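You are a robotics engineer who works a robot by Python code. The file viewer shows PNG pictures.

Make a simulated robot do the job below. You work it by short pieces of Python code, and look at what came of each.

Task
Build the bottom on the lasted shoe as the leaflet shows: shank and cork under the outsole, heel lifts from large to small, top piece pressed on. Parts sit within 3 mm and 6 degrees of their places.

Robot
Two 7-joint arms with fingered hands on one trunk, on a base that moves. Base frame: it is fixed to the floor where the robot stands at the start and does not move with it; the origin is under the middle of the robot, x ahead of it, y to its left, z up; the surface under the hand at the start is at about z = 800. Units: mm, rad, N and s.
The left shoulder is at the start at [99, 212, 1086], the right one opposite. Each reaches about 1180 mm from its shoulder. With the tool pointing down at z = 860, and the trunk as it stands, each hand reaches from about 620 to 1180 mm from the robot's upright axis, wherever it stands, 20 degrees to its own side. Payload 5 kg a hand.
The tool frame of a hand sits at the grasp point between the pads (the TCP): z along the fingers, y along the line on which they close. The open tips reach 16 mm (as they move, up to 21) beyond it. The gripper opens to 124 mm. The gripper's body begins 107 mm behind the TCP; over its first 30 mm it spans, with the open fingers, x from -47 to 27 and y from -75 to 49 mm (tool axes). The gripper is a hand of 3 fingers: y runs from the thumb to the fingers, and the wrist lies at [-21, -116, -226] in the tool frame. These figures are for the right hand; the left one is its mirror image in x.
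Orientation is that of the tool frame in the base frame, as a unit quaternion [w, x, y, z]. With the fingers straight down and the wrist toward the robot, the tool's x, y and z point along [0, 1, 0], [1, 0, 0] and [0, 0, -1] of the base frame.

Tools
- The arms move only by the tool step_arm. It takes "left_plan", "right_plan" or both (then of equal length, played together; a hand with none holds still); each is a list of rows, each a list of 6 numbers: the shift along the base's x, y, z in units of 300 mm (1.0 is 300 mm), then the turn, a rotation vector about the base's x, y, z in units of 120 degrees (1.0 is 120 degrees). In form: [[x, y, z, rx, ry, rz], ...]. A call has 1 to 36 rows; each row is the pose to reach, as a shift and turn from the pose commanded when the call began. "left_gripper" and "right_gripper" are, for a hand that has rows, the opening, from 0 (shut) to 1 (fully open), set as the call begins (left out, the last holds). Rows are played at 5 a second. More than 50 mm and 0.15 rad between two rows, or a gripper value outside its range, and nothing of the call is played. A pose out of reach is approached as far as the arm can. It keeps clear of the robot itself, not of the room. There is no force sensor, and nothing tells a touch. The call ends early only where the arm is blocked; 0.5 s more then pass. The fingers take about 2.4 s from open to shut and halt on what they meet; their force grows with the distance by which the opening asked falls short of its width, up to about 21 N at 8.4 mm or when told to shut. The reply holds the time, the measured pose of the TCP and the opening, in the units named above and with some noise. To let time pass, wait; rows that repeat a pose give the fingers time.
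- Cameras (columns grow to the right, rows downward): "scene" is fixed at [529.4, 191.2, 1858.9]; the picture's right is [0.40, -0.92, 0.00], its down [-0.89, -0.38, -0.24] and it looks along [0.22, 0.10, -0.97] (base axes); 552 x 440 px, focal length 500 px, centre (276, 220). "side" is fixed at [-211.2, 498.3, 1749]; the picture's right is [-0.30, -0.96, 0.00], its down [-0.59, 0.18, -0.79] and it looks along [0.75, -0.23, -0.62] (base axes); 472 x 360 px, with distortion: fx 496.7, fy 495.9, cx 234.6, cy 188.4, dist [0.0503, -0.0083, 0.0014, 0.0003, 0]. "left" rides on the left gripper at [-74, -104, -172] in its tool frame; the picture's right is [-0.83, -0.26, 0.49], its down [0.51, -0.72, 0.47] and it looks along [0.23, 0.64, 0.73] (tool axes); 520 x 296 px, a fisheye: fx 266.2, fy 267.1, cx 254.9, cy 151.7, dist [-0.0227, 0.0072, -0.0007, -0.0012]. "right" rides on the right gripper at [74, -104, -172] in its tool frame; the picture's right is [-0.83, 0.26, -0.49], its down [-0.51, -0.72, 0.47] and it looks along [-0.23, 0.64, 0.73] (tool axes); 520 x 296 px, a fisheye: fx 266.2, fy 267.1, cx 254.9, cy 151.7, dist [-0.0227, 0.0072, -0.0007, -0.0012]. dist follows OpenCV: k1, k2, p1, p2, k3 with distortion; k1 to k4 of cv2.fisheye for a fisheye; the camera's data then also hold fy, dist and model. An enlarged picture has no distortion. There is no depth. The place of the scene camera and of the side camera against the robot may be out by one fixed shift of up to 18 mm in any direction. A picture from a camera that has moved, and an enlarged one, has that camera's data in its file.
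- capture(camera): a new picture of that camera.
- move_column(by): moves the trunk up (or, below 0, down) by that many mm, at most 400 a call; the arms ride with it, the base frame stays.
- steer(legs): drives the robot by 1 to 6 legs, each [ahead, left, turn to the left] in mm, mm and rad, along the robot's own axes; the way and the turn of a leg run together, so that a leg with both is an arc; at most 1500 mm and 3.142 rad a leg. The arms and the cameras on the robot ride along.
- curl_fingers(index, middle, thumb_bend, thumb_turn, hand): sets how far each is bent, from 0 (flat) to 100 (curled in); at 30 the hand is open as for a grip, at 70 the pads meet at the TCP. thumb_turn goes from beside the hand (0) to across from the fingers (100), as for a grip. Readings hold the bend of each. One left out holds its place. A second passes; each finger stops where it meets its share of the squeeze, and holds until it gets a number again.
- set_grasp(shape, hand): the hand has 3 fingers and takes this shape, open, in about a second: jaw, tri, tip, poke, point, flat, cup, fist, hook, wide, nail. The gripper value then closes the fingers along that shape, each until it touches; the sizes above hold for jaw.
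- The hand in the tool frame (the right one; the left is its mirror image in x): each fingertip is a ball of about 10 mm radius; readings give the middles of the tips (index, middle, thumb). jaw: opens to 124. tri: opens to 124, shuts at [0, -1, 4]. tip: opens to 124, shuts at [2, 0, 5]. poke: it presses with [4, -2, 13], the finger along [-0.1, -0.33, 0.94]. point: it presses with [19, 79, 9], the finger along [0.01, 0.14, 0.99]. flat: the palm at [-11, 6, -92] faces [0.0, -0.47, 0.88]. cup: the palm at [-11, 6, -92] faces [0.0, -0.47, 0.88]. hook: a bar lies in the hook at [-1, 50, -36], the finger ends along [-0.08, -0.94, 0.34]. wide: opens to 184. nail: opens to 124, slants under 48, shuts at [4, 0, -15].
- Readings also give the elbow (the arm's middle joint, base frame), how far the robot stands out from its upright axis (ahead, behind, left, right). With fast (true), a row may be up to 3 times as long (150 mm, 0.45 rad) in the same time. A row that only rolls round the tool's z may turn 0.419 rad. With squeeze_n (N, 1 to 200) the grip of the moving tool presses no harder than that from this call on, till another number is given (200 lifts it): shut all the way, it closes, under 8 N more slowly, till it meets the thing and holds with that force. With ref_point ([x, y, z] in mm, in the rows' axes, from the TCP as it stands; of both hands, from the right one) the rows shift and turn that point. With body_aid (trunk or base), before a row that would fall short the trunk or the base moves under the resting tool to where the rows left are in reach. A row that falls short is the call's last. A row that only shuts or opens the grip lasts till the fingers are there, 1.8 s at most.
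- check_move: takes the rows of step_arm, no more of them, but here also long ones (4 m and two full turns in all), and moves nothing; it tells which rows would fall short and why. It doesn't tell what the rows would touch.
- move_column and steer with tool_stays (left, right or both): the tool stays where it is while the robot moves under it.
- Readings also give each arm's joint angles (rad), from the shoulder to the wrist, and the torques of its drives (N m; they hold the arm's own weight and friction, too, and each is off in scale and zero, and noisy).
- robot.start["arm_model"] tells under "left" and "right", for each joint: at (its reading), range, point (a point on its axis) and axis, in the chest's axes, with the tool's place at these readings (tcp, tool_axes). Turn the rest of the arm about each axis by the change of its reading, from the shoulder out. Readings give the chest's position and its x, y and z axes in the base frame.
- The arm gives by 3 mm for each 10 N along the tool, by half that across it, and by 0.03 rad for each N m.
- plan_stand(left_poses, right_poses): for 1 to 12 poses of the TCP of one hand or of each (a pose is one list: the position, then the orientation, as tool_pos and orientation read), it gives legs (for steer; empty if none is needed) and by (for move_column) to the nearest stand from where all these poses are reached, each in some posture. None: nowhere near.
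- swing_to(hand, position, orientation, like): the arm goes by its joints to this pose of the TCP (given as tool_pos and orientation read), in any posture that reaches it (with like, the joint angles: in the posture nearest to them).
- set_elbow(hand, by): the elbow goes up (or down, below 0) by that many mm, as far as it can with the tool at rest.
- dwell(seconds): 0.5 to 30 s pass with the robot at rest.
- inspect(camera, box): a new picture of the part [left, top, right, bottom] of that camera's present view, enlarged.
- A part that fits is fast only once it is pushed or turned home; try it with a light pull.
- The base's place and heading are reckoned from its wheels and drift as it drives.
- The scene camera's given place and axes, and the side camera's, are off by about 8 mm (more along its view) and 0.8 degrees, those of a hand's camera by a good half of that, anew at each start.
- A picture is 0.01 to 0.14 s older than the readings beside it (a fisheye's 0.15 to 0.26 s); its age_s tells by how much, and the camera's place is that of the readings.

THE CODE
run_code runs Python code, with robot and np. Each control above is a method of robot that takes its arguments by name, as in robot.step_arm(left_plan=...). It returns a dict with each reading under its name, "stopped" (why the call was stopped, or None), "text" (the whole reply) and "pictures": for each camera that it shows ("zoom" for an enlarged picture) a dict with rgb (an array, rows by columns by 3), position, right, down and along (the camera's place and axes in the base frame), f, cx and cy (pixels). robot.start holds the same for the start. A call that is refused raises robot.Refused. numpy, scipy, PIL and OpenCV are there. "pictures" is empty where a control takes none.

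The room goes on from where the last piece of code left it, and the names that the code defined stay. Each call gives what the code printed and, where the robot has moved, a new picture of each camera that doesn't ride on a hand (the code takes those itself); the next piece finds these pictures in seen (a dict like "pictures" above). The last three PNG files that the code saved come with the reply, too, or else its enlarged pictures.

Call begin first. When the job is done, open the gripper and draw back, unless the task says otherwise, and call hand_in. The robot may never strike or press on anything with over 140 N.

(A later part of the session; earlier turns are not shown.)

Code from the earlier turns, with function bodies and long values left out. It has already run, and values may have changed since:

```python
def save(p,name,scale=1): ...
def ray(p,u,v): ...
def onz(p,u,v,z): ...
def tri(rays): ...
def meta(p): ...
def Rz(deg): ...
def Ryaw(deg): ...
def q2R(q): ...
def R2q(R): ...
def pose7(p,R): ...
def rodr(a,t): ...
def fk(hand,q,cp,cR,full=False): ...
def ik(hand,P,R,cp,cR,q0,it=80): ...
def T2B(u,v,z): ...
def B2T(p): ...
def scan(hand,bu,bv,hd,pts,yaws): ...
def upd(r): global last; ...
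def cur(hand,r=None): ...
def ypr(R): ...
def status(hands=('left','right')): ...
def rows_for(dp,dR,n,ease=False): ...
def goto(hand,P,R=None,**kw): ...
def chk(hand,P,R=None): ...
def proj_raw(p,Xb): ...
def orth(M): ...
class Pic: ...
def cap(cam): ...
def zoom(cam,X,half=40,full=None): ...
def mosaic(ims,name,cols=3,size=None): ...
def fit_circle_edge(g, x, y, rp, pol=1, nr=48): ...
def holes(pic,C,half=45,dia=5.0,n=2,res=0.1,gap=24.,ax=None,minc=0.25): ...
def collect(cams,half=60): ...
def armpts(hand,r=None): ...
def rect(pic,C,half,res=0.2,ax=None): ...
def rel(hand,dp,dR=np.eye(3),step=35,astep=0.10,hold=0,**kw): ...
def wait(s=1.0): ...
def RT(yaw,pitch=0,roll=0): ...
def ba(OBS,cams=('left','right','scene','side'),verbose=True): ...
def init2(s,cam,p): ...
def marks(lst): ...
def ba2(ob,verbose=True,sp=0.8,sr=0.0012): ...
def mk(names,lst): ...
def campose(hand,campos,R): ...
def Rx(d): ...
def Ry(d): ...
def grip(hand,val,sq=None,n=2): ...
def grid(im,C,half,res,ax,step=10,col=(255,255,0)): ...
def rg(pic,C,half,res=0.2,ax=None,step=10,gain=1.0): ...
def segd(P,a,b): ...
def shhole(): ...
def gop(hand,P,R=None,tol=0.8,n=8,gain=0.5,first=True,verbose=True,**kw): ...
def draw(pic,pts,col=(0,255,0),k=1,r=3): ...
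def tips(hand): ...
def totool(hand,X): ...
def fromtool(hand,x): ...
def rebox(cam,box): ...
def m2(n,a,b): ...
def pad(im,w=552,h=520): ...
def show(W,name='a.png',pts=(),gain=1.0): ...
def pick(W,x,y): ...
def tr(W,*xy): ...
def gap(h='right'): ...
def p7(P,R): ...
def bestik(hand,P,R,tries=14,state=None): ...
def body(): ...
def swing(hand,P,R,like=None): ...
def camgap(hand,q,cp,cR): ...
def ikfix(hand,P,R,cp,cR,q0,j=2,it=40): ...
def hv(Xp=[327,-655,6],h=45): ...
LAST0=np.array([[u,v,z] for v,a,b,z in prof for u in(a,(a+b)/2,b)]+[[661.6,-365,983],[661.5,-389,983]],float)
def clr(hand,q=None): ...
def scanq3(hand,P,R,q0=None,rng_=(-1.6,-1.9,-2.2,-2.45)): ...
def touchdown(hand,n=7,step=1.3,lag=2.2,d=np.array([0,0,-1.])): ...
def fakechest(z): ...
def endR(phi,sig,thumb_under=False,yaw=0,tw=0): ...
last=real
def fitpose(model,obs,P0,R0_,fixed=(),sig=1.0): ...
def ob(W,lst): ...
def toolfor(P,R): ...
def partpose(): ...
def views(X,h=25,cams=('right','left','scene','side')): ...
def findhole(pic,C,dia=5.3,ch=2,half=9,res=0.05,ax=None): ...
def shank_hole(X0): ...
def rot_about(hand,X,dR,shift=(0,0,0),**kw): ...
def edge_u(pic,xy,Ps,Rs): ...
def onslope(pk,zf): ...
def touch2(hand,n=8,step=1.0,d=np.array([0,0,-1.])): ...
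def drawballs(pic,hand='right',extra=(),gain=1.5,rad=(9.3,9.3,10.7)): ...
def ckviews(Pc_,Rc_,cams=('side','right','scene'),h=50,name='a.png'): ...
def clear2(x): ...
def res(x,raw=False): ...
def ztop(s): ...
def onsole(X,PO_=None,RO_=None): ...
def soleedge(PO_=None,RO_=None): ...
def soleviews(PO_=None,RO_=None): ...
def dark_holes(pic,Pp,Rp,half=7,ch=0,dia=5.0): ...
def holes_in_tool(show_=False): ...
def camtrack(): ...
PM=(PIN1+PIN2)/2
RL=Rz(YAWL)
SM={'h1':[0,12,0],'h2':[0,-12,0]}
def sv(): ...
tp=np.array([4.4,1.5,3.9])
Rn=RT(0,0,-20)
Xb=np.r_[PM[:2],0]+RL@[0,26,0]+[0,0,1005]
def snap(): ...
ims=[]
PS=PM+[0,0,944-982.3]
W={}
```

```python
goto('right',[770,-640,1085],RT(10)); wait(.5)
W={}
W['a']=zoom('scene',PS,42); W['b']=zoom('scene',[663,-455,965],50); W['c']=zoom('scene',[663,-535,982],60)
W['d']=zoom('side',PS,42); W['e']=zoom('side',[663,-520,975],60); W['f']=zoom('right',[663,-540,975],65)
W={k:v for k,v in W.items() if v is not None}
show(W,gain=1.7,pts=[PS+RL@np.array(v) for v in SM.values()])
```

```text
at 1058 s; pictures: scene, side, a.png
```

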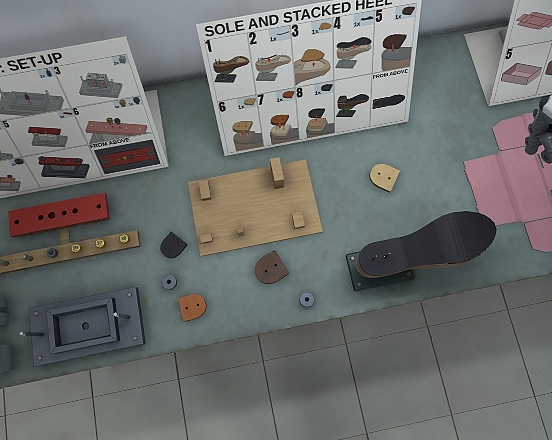

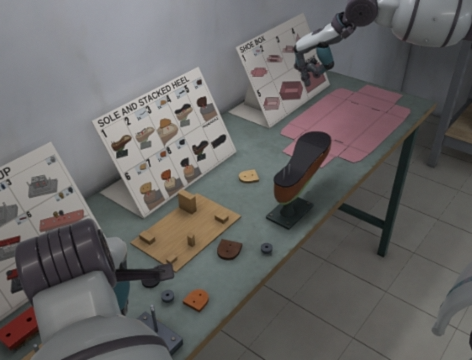

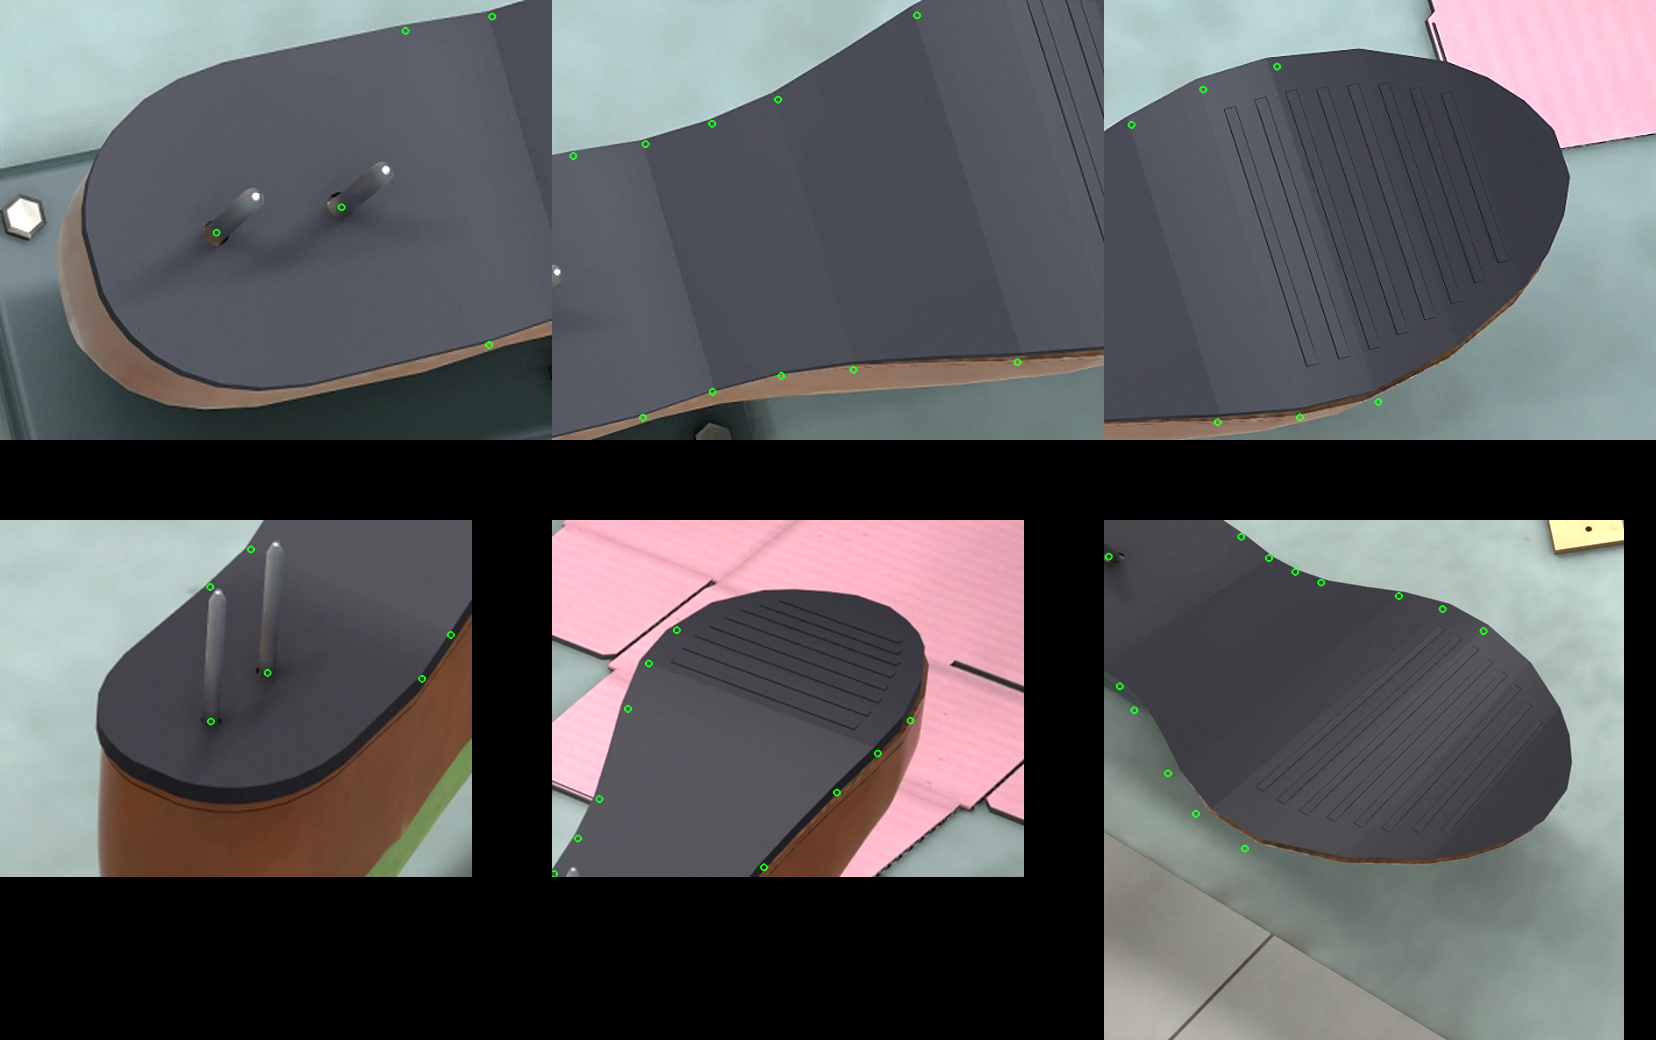

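```python
Xe=W['c'].onz(1358-1104+.5,49.5,983.3); print(Xe)
Rn=RT(0)
Xb=np.array([Xe[0]+9.3+5,Xe[1]+6,982.0])
gop('right',Xb+[0,0,40]-Rn@tp,Rn,n=1)
gop('right',Xb-Rn@tp,Rn,n=2,step=10); print(tips('right')[0])
nom=[PS+RL@np.array(v) for v in SM.values()]
def toeview(): 
    return [pad(drawballs(zoom('scene',[668,-530,982],60),gain=1.7,extra=nom)),pad(drawballs(zoom('side',[675,-530,980],55),gain=1.7,extra=nom)),pad(drawballs(zoom('right',[675,-530,980],60),gain=1.7,extra=nom))]
mosaic(toeview(),'a.png',3)
```

```text
[ 706.76 -542.15  983.3 ]
it 0 err [ 0.84  0.01 -0.8 ] [ 0.01 -0.26 -0.09]
it 1 err [-0.38 -0.    0.2 ] [-0.11  0.2  -0.09]
[ 719.58 -536.76  982.39]
at 1065 s; pictures: scene, side, a.png
```

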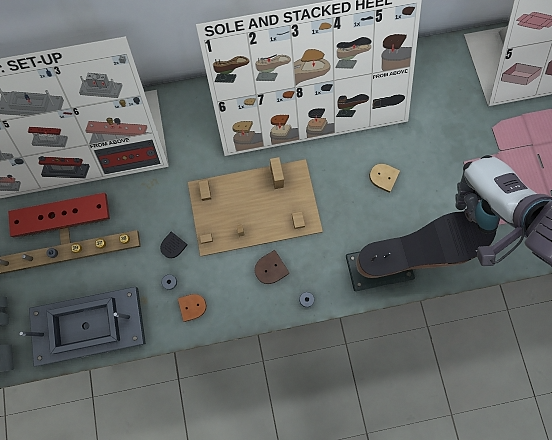

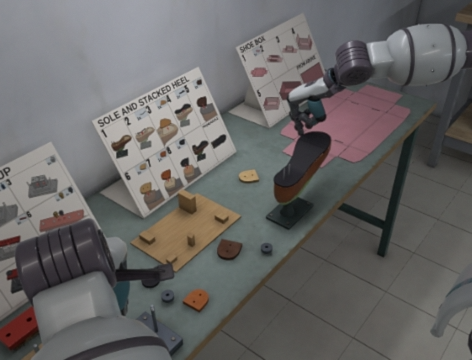

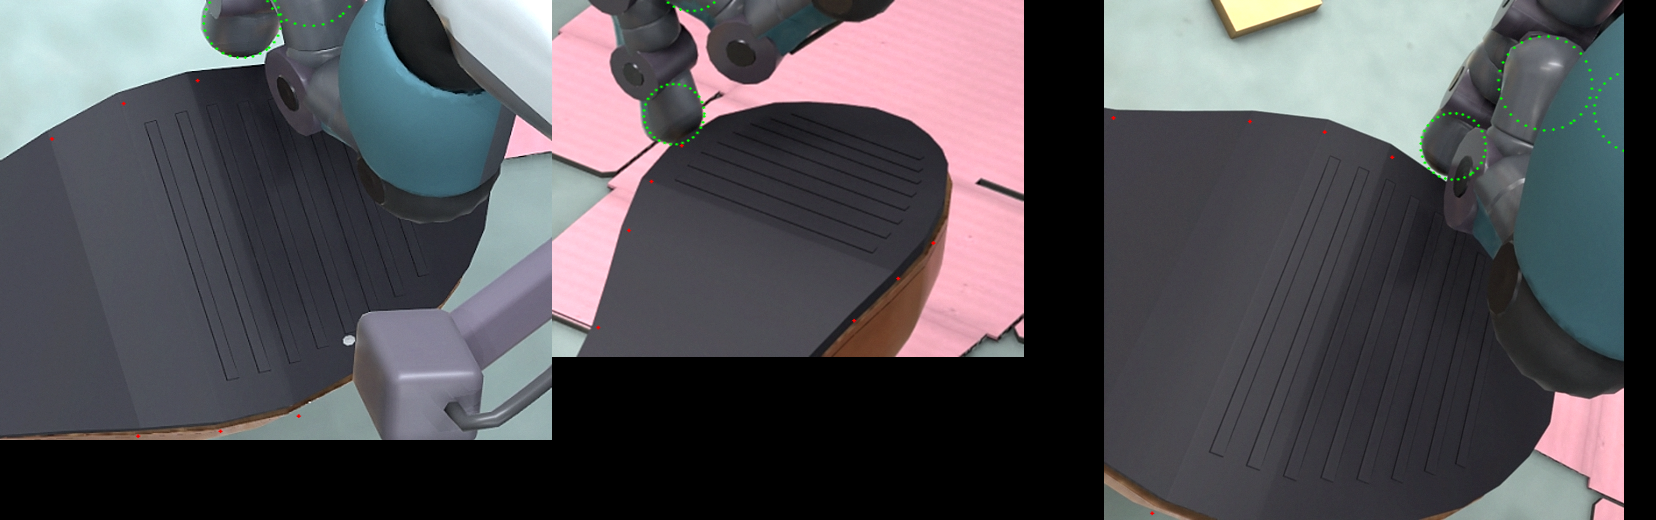

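```python
def faredge(v=-508.,z=983.):
    p=zoom('scene',[706,v,z],18); us=np.arange(696,718,0.05); uv=np.array([p.proj([u,v,z]) for u in us])-.5
    from scipy.ndimage import map_coordinates
    g=map_coordinates(p.rgb[...,1].astype(float),[uv[:,1],uv[:,0]],order=1); th=(g[:40].mean()+g[-40:].mean())/2
    return us[np.argmax(g>th)]
e0=faredge(); print(e0)
for i in range(8):
    rel('right',[-1.0,0,0],hold=1); wait(.5); e=faredge(); print(i,tips('right')[0],round(e0-e,2))
    if e0-e>1.7: break
mosaic(toeview(),'a.png',3)
```

```text
708.7999999999884
0 [ 719.63 -536.67  982.39] 0.0
1 [ 719.27 -536.67  982.69] 0.0
2 [ 717.97 -536.63  983.69] 0.0
3 [ 717.25 -535.59  981.79] 0.3
4 [ 715.95 -535.75  984.69] 0.9
5 [ 715.66 -536.88  983.49] 1.8
at 1071 s; pictures: scene, side, a.png
```

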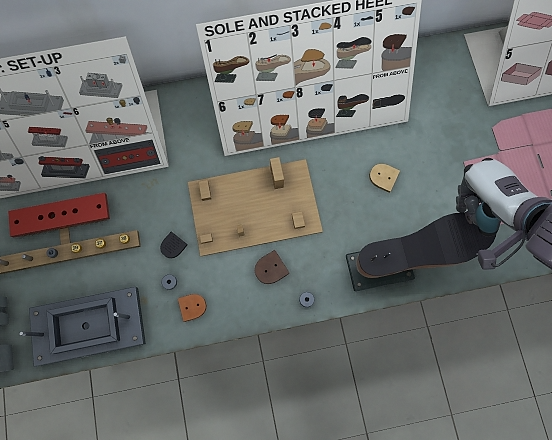

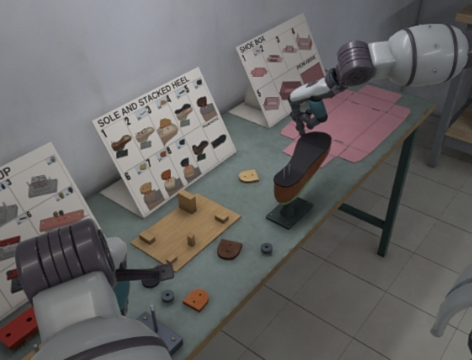

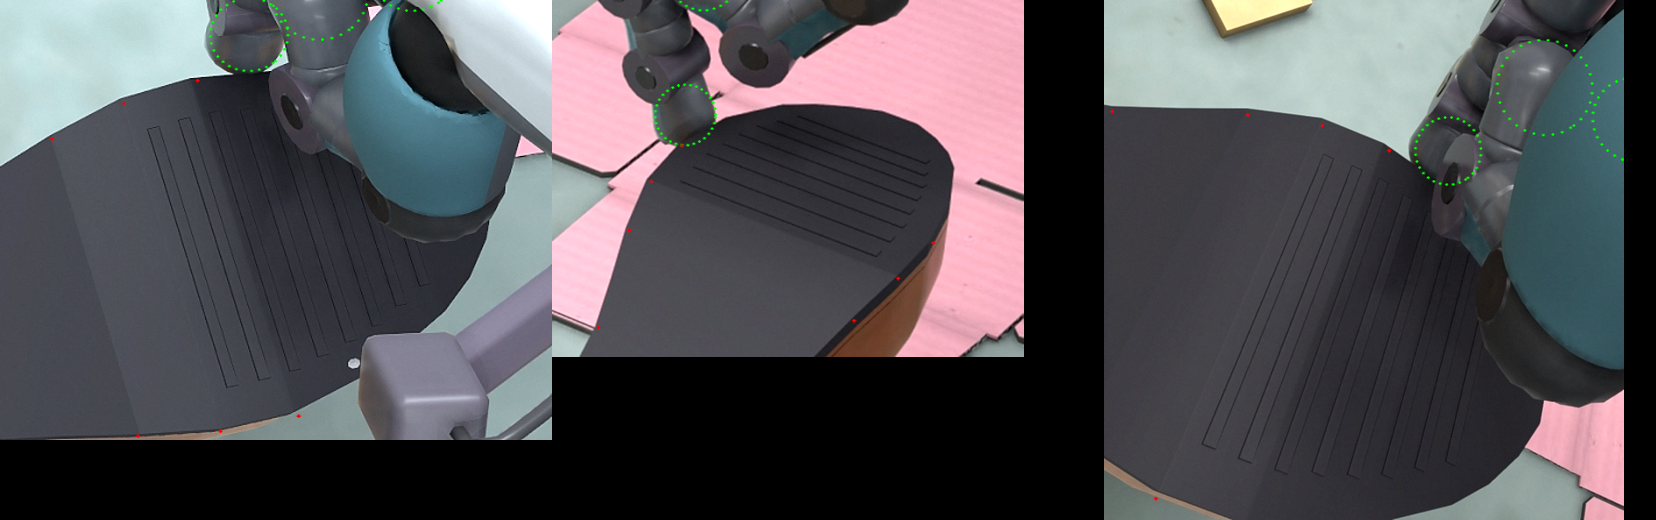

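```python
rel('right',[8,0,0],step=4); rel('right',[10,0,60],step=15)
goto('right',[760,-640,1100],RT(10)); wait(.5)
print(faredge()-e0)
fs=cap('scene'); fd=cap('side')
C={'brown':[705,-184,811],'tan':[851,-478,811],'orange':[662,-12,811],'top':[795,5,807.5]}
WL={}
for k,c in C.items(): WL[k+'_sc']=zoom('scene',c,45,fs)
for k,c in C.items(): WL[k+'_sd']=zoom('side',c,45,fd)
show(WL,gain=1.5)
for k,c in C.items():
    if k=='top': continue
    a=holes(WL[k+'_sc'],c); b=holes(WL[k+'_sd'],c)
    if a and b:
        print(k,[marks([(WL[k+'_sc'],*x['uv']),(WL[k+'_sd'],*y['uv'])]) for x,y in zip(a,b)])
    else: print(k,a,b)
```

```text
-1.799999999998363
brown [(array([ 701.05, -173.15,  810.79]), [0.0077848153589064745, 0.007784815358901271]), (array([ 709.2 , -195.65,  810.82]), [0.00495170637982053, 0.004951706379698709])]
tan [(array([ 859.08, -458.41,  810.66]), [0.00904724743127237, 0.009047247431562119]), (array([ 844.2 , -477.19,  810.71]), [0.021420162784731054, 0.02142016278482703])]
orange [(array([660.87,   0.37, 810.74]), [0.0865503140658149, 0.08655031406576226]), (array([662.78, -23.52, 810.79]), [0.06937846559063934, 0.06937846559080003])]
at 1075 s; pictures: scene, side, a.png
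```

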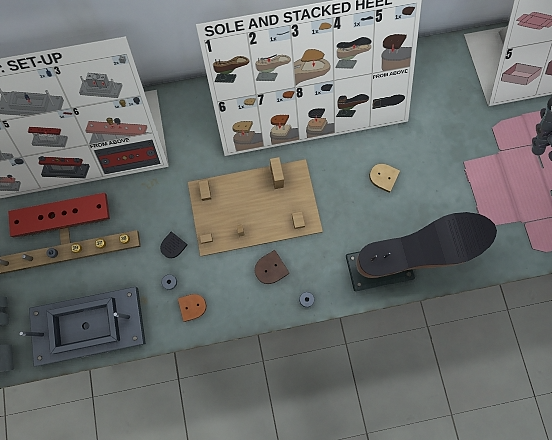

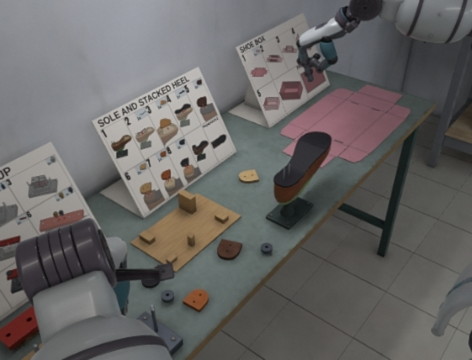

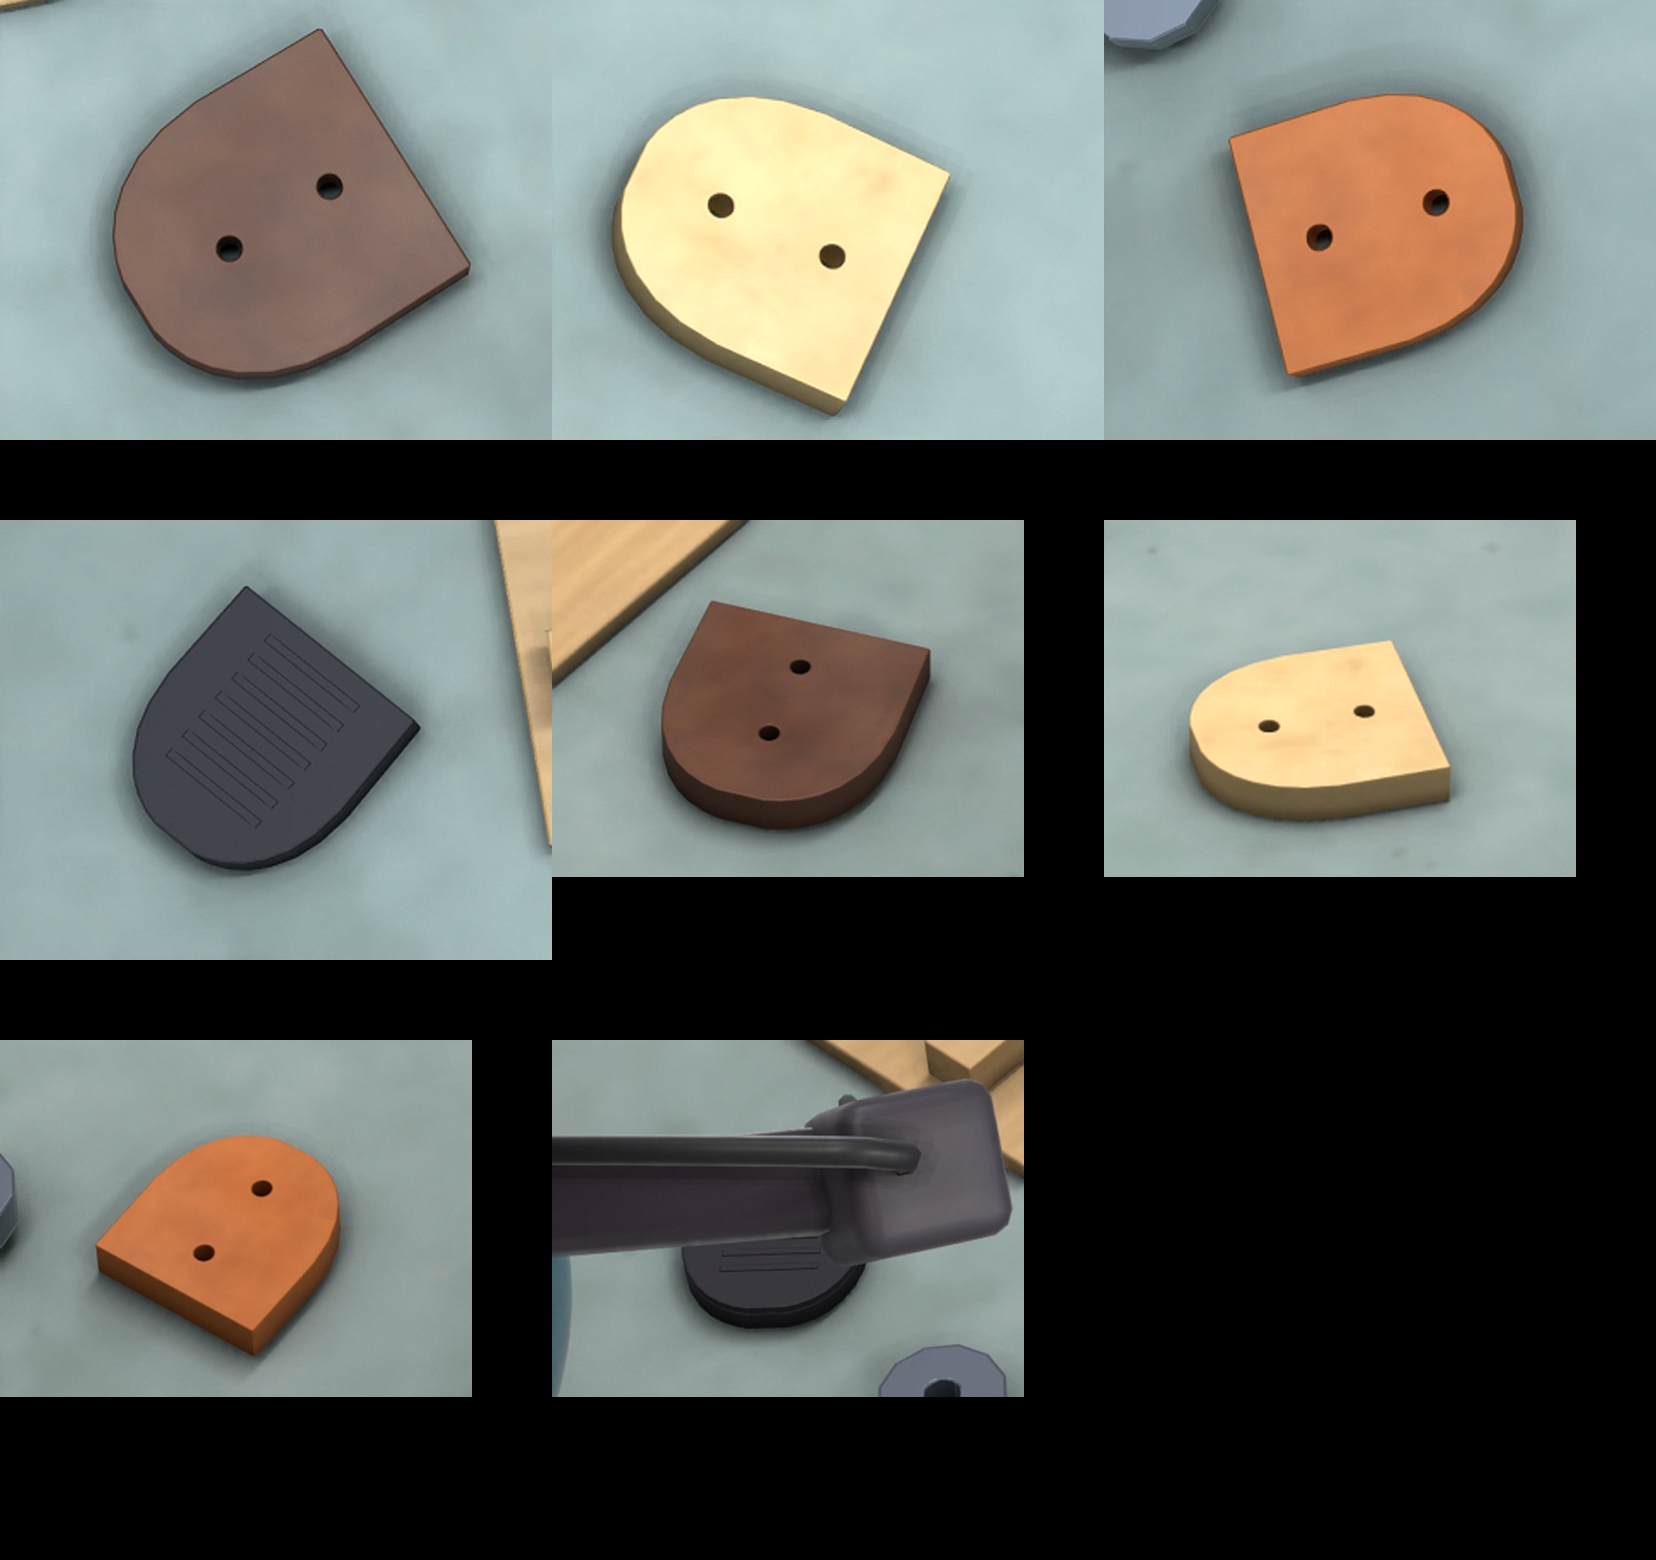

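```python
def frame2(h1,h2):
    h1=np.array(h1);h2=np.array(h2); d=h1-h2; yaw=np.degrees(np.arctan2(d[1],d[0]))-90
    return (h1+h2)/2,Rz(yaw),yaw
LF={'brown':frame2([701.05,-173.15,810.8],[709.2,-195.65,810.8]),'tan':frame2([859.08,-458.41,810.7],[844.2,-477.19,810.7]),'orange':frame2([662.78,-23.52,810.8],[660.87,0.37,810.8])}
pk={'brown':[(320,30),(468,264),(196,102),(340,348),(138,158),(114,235),(160,338),(250,372)],
    'tan':[(949,173),(846,400),(826,113),(724,343),(672,119),(623,195),(642,285),(752,97)],
    'orange':[(1231,139),(1289,373),(1352,99),(1412,336),(1515,215),(1487,293),(1480,125),(1400,95)]}
LM={}
for k in LF:
    P_,R_,y=LF[k]; loc=[]
    for x,yy in pk[k]:
        p,u,v=pick(WL,x,yy); loc.append((R_.T@(p.onz(u,v,P_[2])-P_))[:2].round(1))
    print(k,P_,round(y,2),np.array(loc).tolist()); LM[k]=np.array(loc)
p=WL['top_sc']
tpts=[p.onz(x+.5,y-520+.5,807.6) for x,y in [(246,587),(414,720),(168,673),(325,826),(134,755),(160,830),(230,863),(200,855),(139,724)]]
print(np.array(tpts))
```

```text
brown [ 705.12 -184.4   810.8 ] 19.91 [[28.4, -27.5], [-28.3, -27.4], [29.1, 1.9], [-29.0, 3.6], [25.5, 18.0], [14.7, 30.3], [-8.1, 33.3], [-23.6, 21.5]]
tan [ 851.64 -467.8   810.7 ] -38.39 [[26.3, -26.0], [-26.2, -26.2], [27.1, 0.9], [-26.1, -0.1], [12.3, 27.8], [-6.7, 30.1], [-22.2, 19.2], [23.7, 15.4]]
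orange [661.83 -11.57 810.8 ] -175.43 [[-23.7, -24.0], [24.1, -24.1], [-24.5, 1.1], [24.1, 1.0], [7.0, 26.6], [20.2, 17.4], [-12.2, 24.4], [-22.6, 10.5]]
[[826.68   6.06 807.6 ]
 [792.51 -22.64 807.6 ]
 [812.38  24.25 807.6 ]
 [774.88  -1.63 807.6 ]
 [797.15  33.53 807.6 ]
 [780.96  30.79 807.6 ]
 [771.43  18.15 807.6 ]
 [774.28  23.75 807.6 ]
 [803.22  31.58 807.6 ]]
at 1075 s; pictures: none, as the robot has not moved
```

```python
LASTPTS=np.vstack([LAST0,LAST0+[0,0,6]])
upd(robot.set_grasp(shape='jaw',hand='right'))
P_,R_,y=LF['brown']
Rb=RT(y,-0.5,0); Pb=P_+R_@[0.8,-5.5,0]; Pb[2]=816.6
scanq3('right',Pb,Rb,rng_=(-1.9,-2.1))
goto('right',[740,-400,1130],RT(15),right_gripper=0.54)
goto('right',Pb+[0,0,290],Rb)
goto('right',Pb+[0,0,120],Rb); print(clr('right'),last['right_joint angles'])
gop('right',Pb+[0,0,22],Rb,n=3,step=20); print(clr('right'),last['right_joint angles'],gap())
def lm_pts(k,P_,R_): return [P_+R_@np.r_[p,0] for p in LM[k]]+[P_+R_@[0,12,0],P_+R_@[0,-12,0]]
W=views(P_,60,cams=('right','scene','side'))
mosaic([pad(drawballs(p,gain=1.5,extra=lm_pts('brown',P_,R_))) for p in W.values()],'a.png',3)
print([(R_.T@(t-P_)).round(1) for t in tips('right')],tips('right'))
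```

```text
True [ 2.09  0.62 -1.9   1.9   0.79 -0.95  1.26] elbow [ 458. -644. 1182.] {'fore': 52, 'drum': 52, 'hand': 62, 'cam': 97} 110
True [ 2.24  0.56 -2.1   1.9   0.8  -0.84  1.4 ] elbow [ 469. -621. 1241.] {'fore': 61, 'drum': 52, 'hand': 62, 'cam': 97} 110
{'fore': 143, 'drum': 115, 'hand': 119, 'cam': 160} [2.293, 0.642, -1.894, 1.967, 1.011, -0.993, 1.201]
it 2 err [0.42 0.12 0.5 ] [-0.04 -0.45  0.16]
{'fore': 68, 'drum': 64, 'hand': 73, 'cam': 109} [2.162, 0.614, -1.939, 1.925, 0.831, -0.942, 1.279] (87.34, [[8.1, 42.9, 4.5], [-16.3, 43.2, 5.7], [0.5, -44.1, 3.4]], [48.0, 49.0, 49.0, 100.0])
[array([44.2,  2.7, 24.5]), array([ 44.6, -21.7,  23.3]), array([-42.8,  -5.2,  24.2])] [array([ 745.75, -166.84,  835.25]), array([ 754.43, -189.65,  834.14]), array([ 666.64, -203.83,  835.  ])]
at 1087 s; pictures: scene, side, a.png
```

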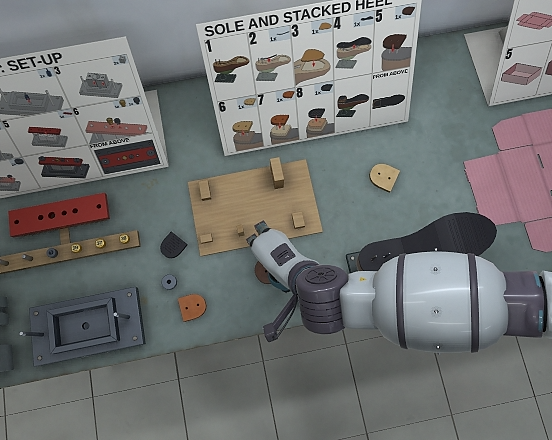

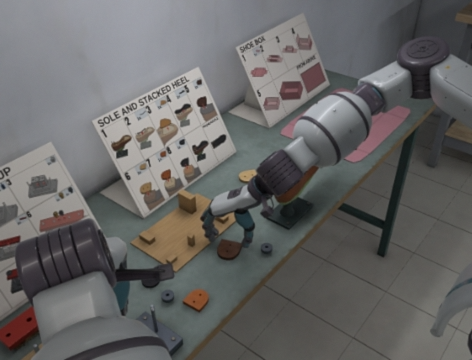

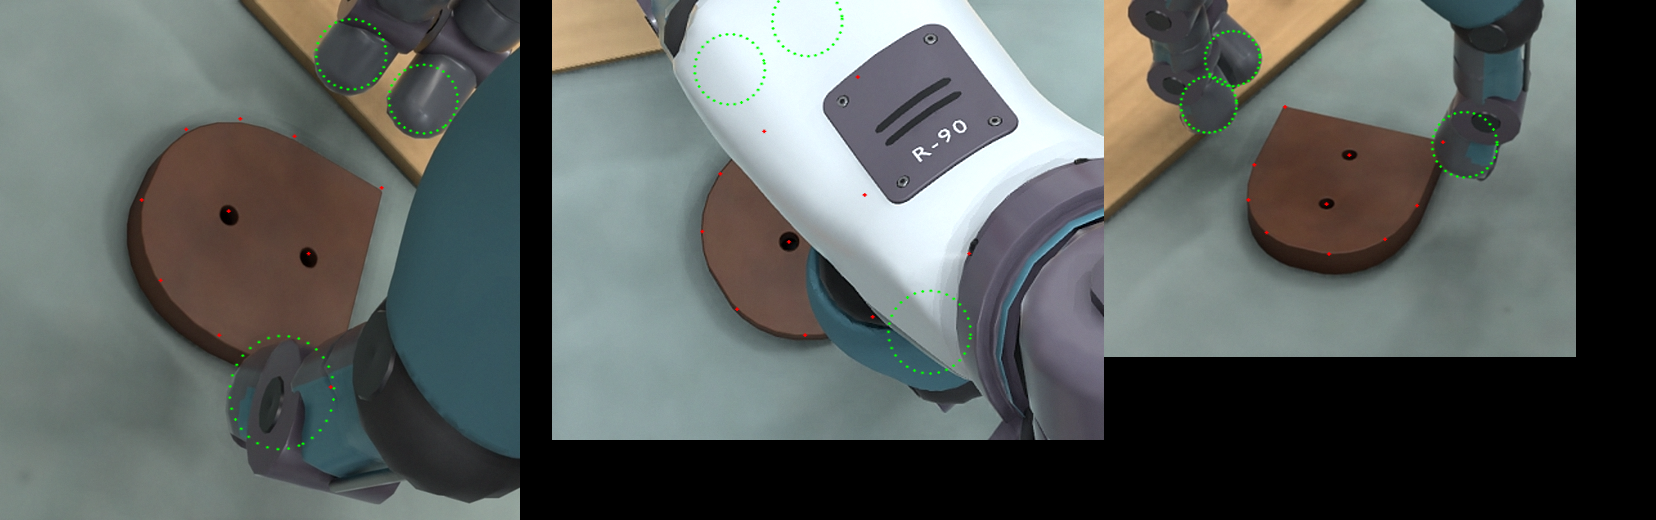

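```python
print([W['right'].onz(x,y,800).round(1) for x,y in [(243,5),(412,187)]],[W['side'].onz(x-1104,y,800).round(1) for x,y in [(1106,218),(1360,3)]])
grip('right',0.51,n=4); print(gap())
Pb=P_+R_@[0.3,-5.0,0]; Pb[2]=816.6
gop('right',Pb+[0,0,9],Rb,n=4,step=6,tol=0.6)
W=views(P_,55,cams=('right','scene','side'))
mosaic([pad(drawballs(p,gain=1.5,extra=lm_pts('brown',P_,R_))) for p in W.values()],'a.png',3)
print([(R_.T@(t-P_)).round(1) for t in tips('right')],tips('right'))
```

```text
[array([ 760.2, -135.1,  800. ]), array([ 758.3, -210.4,  800. ])] [array([ 762.6, -131.2,  800. ]), array([ 760.5, -266.3,  800. ])]
(83.83, [[8.1, 41.9, 5.2], [-15.8, 41.7, 5.4], [-0.1, -41.5, 3.1]], [49.0, 49.0, 50.0, 100.0])
it 1 err [ 0.4   0.27 -0.2 ] [-0.05  0.13  0.05]
[array([42.7,  3.3,  9.7]), array([ 42.5, -20.6,   9.5]), array([-40.7,  -5. ,  11.2])] [array([ 744.16, -166.8 ,  820.46]), array([ 752.13, -189.33,  820.26]), array([ 668.56, -202.98,  822.04])]
at 1091 s; pictures: scene, side, a.png
```

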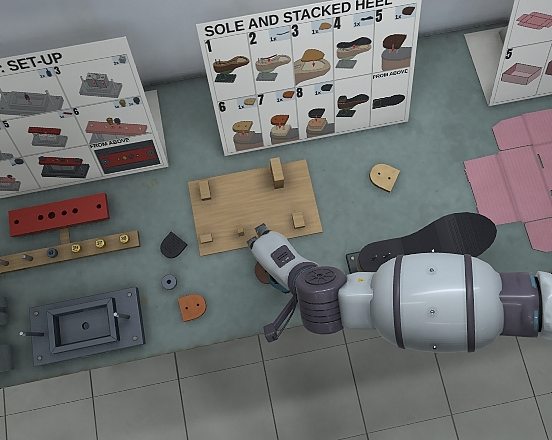

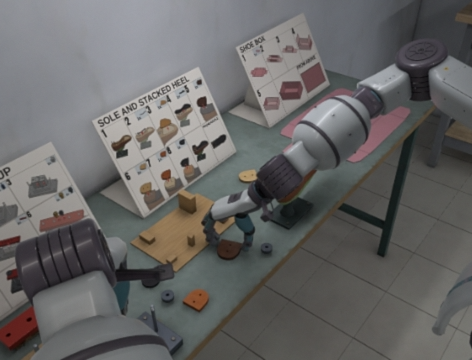

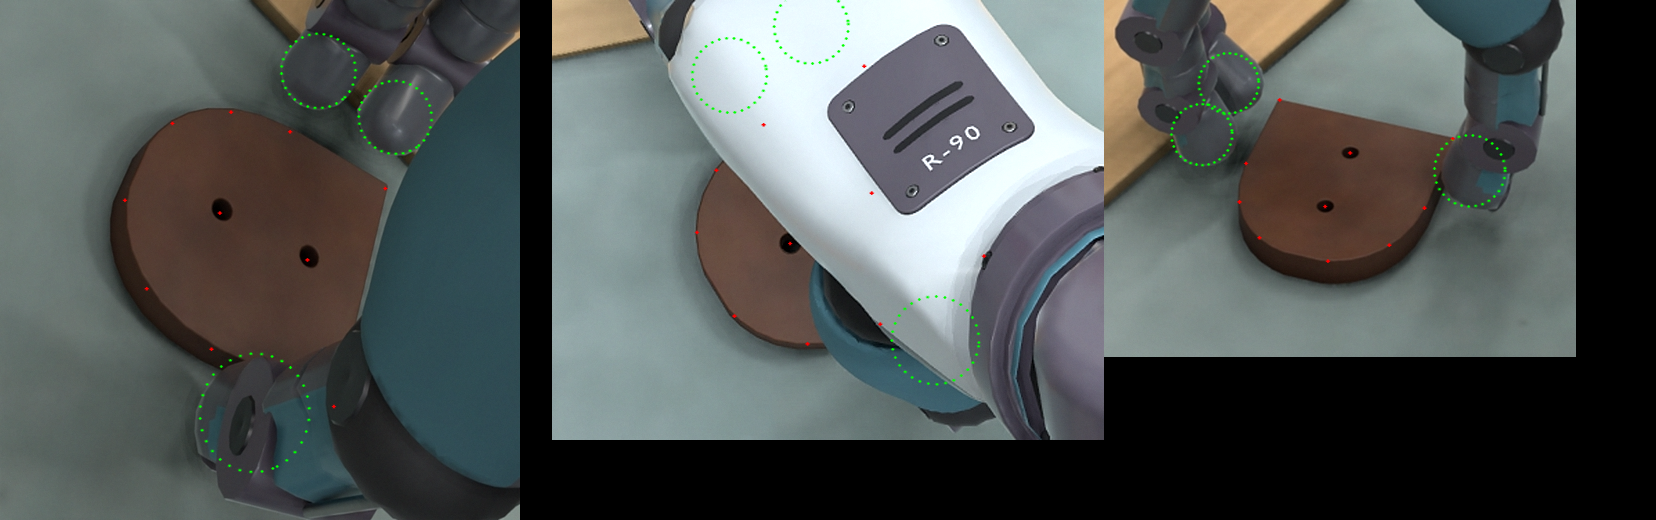

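```python
f0=np.array(last['right_fingertips'])
rel('right',[-1.2,-0.2,-6],step=1.5,hold=1); wait(.5); print(cur('right')[0],np.abs(np.array(last['right_fingertips'])-f0).max(1))
for i in range(6):
    if cur('right')[0][2]<816.0: break
    if touch2('right',n=1,step=0.8): break
W=views(P_,55,cams=('right','scene','side'))
mosaic([pad(drawballs(p,gain=1.5,extra=lm_pts('brown',P_,R_))) for p in W.values()],'a.png',3)
print([(R_.T@(t-P_)).round(1) for t in tips('right')],tips('right'))
```

```text
[ 705.55 -190.53  820.2 ] [0. 0. 0.]
0 [ 704.99 -190.28  818.  ] [0. 0. 0.] [43.14 -0.72  0.28]
0 [ 707.11 -189.66  816.5 ] [0. 0. 0.] [44.38 -0.83  0.45]
0 [ 705.45 -189.62  816.7 ] [0. 0. 0.] [45.07 -0.74  0.5 ]
0 [ 704.33 -190.54  816.9 ] [0. 0. 0.] [43.95 -0.89  0.23]
0 [ 705.65 -190.73  815.1 ] [0.  0.  1.6] [42.7  -0.43  0.43]
[array([40.2,  2. , -0.8]), array([ 40.1, -21.9,  -1. ]), array([-44. ,  -7. ,  -0.5])] [array([ 742.28, -168.8 ,  809.98]), array([ 750.25, -191.34,  809.77]), array([ 666.08, -205.95,  810.32])]
at 1098 s; pictures: scene, side, a.png
```

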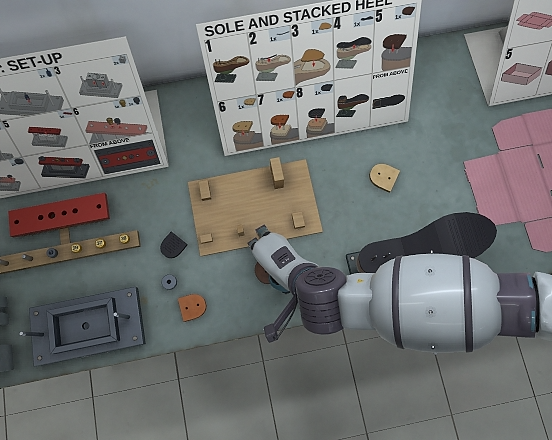

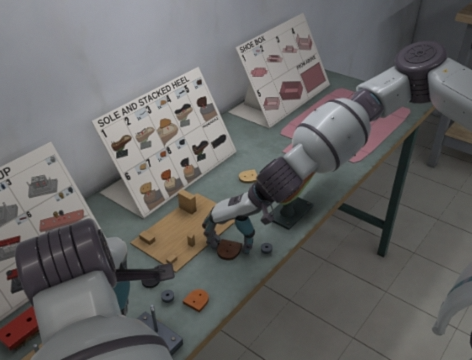

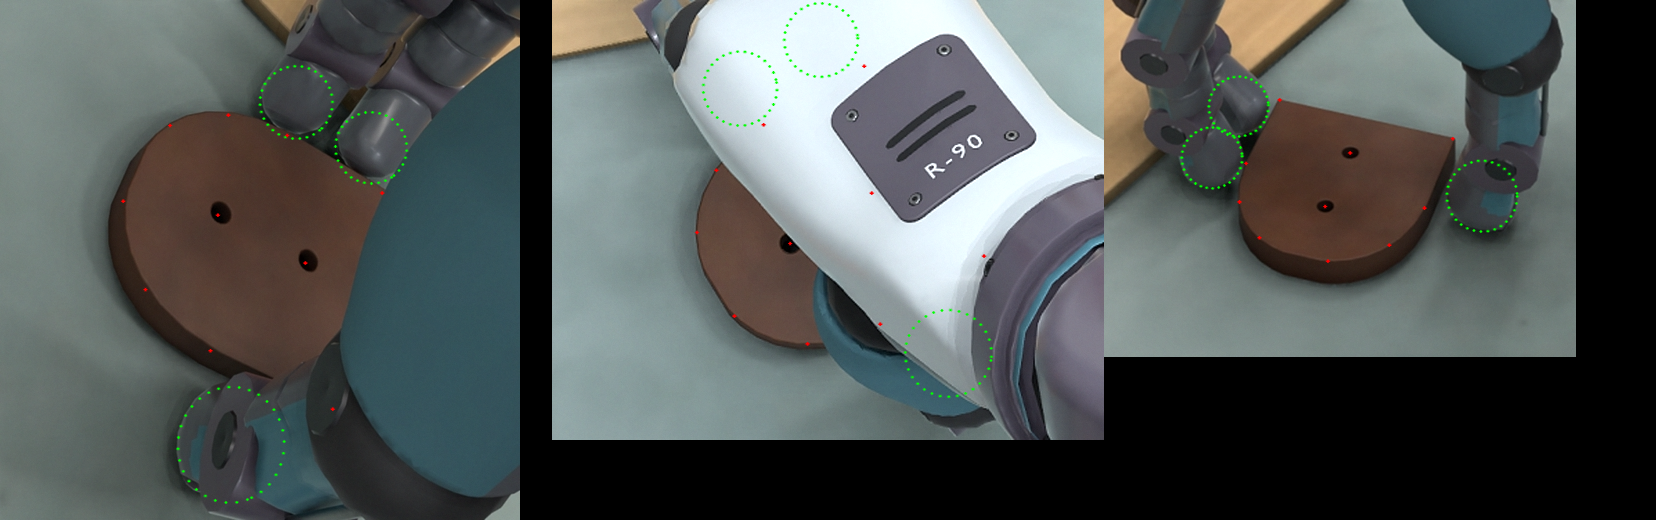

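```python
grip('right',0.0,sq=8,n=8); wait(.8); print(gap(),cur('right')[0])
rel('right',[0,0,9],step=2,hold=1); wait(.6); print(gap())
def liftfit(k,Pp,Rp,cams=('right','scene','side'),h=42,name='a.png',gain=1.5):
    W=views(Pp,h,cams); 
    mosaic([pad(drawballs(p,gain=gain,extra=lm_pts(k,Pp,Rp))) for p in W.values()],name,3); return W
W=liftfit('brown',P_+[0,0,9],R_)
Pt_,Rt_=cur('right'); inP=Rt_.T@(P_+[0,0,9]-Pt_); inR=Rt_.T@R_
for i in range(3): print(camtrack()); wait(3)
W=liftfit('brown',P_+[0,0,9],R_)
```

```text
(75.39, [[8.0, 36.2, 4.9], [-15.6, 35.6, 4.9], [-0.5, -38.7, 3.9]], [53.0, 53.0, 52.0, 100.0]) [ 705.15 -188.81  815.2 ]
(75.39, [[8.0, 36.2, 4.9], [-15.6, 35.6, 4.9], [-0.5, -38.7, 3.9]], [53.0, 53.0, 52.0, 100.0])
[-13.24  44.09   7.11  54.52]
[-13.22  44.12   7.11  54.52]
[-13.24  44.12   7.04  54.62]
at 1111 s; pictures: scene, side, a.png
```

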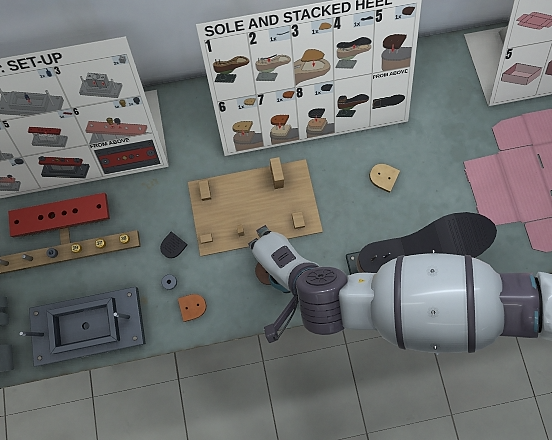

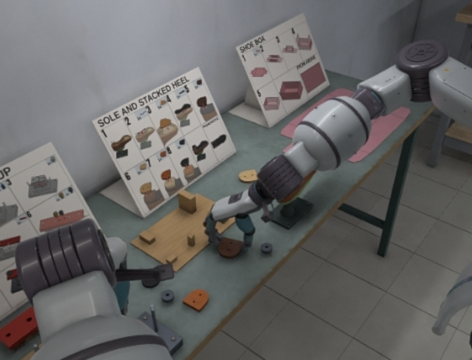

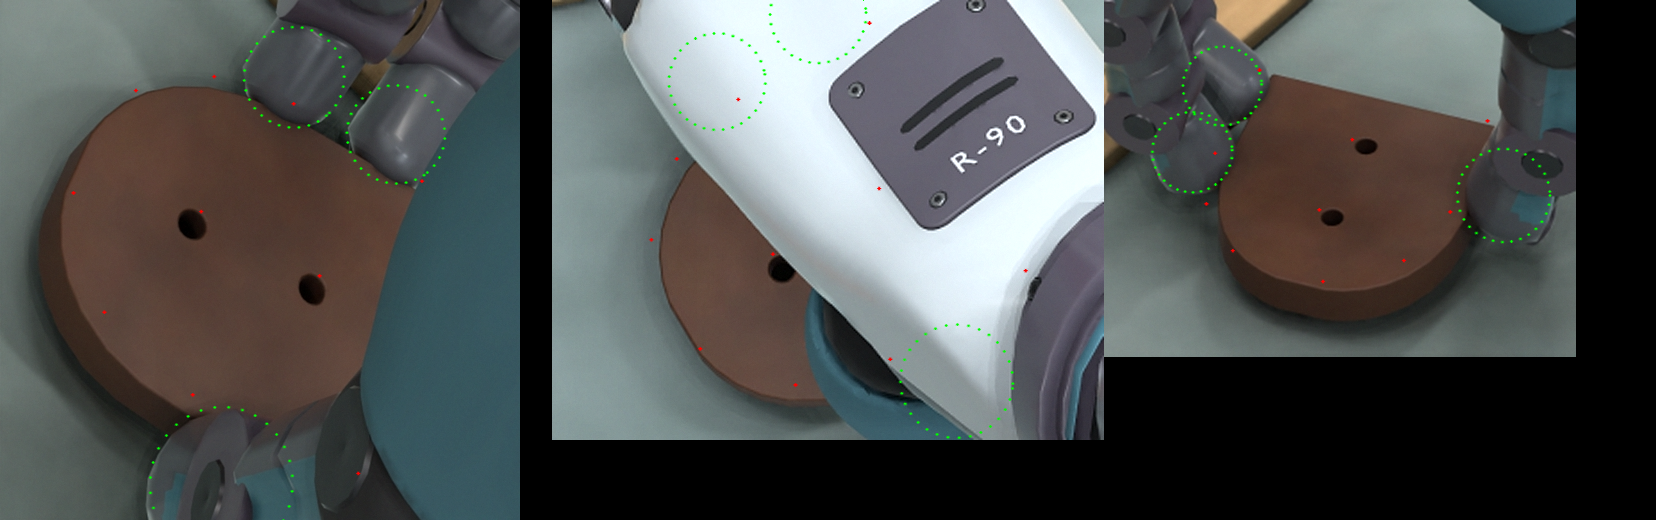

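```python
def lmodel(k):
    c=LM[k][:2]; w=(abs(c[0][0])+abs(c[1][0]))/2; s=(c[0][1]+c[1][1])/2
    return {'h1':[0,12,0],'h2':[0,-12,0],'cf':[w,s,0],'cn':[-w,s,0]}
M=lmodel('brown')
obs=ob(W,[('h1',192,224),('h2',311.5,289),('h1',782,268),('h1',1331.5,217),('h2',1366,146),('cf',1272,75),('cn',1493,126)])
Pf,Rf=fitpose(M,obs,P_+[0,0,9],R_)
Pt_,Rt_=cur('right'); inP=Rt_.T@(Pf-Pt_); inR=Rt_.T@Rf; print(inP)
c0=camtrack()
rel('right',[0,0,60],step=12); rel('right',[0,0,170],step=22)
Pt2,Rt2=toolfor(PM+[0,0,65],RL); goto('right',Pt2,Rt2,step=20,astep=0.05); wait(.5); print(camtrack()-c0,gap()[0])
Pt2,Rt2=toolfor(PM+[0,0,25],RL); gop('right',Pt2,Rt2,n=2,step=10); print(camtrack()-c0,gap()[0],last['right_joint angles'])
Pp,Rp=partpose(); W=liftfit('brown',Pp,Rp)
```

```text
fit P [ 702.55 -185.56  818.12] yaw,pitch,roll [20.2  -0.42 -0.79] maxres 1.33 {'right': array([-0.4, -0.6, -0.3])}
[ 4.15 -2.28  6.18]
[-0.1  -0.83 -0.52 -0.37] 74.48
it 1 err [-0.59 -1.3  -1.51] [ 0.14  0.46 -0.48]
[-0.04 -0.39 -0.51 -0.03] 74.86 [2.447, 1.009, -1.895, 2.154, 1.105, -1.196, 1.281]
at 1122 s; pictures: scene, side, a.png
```

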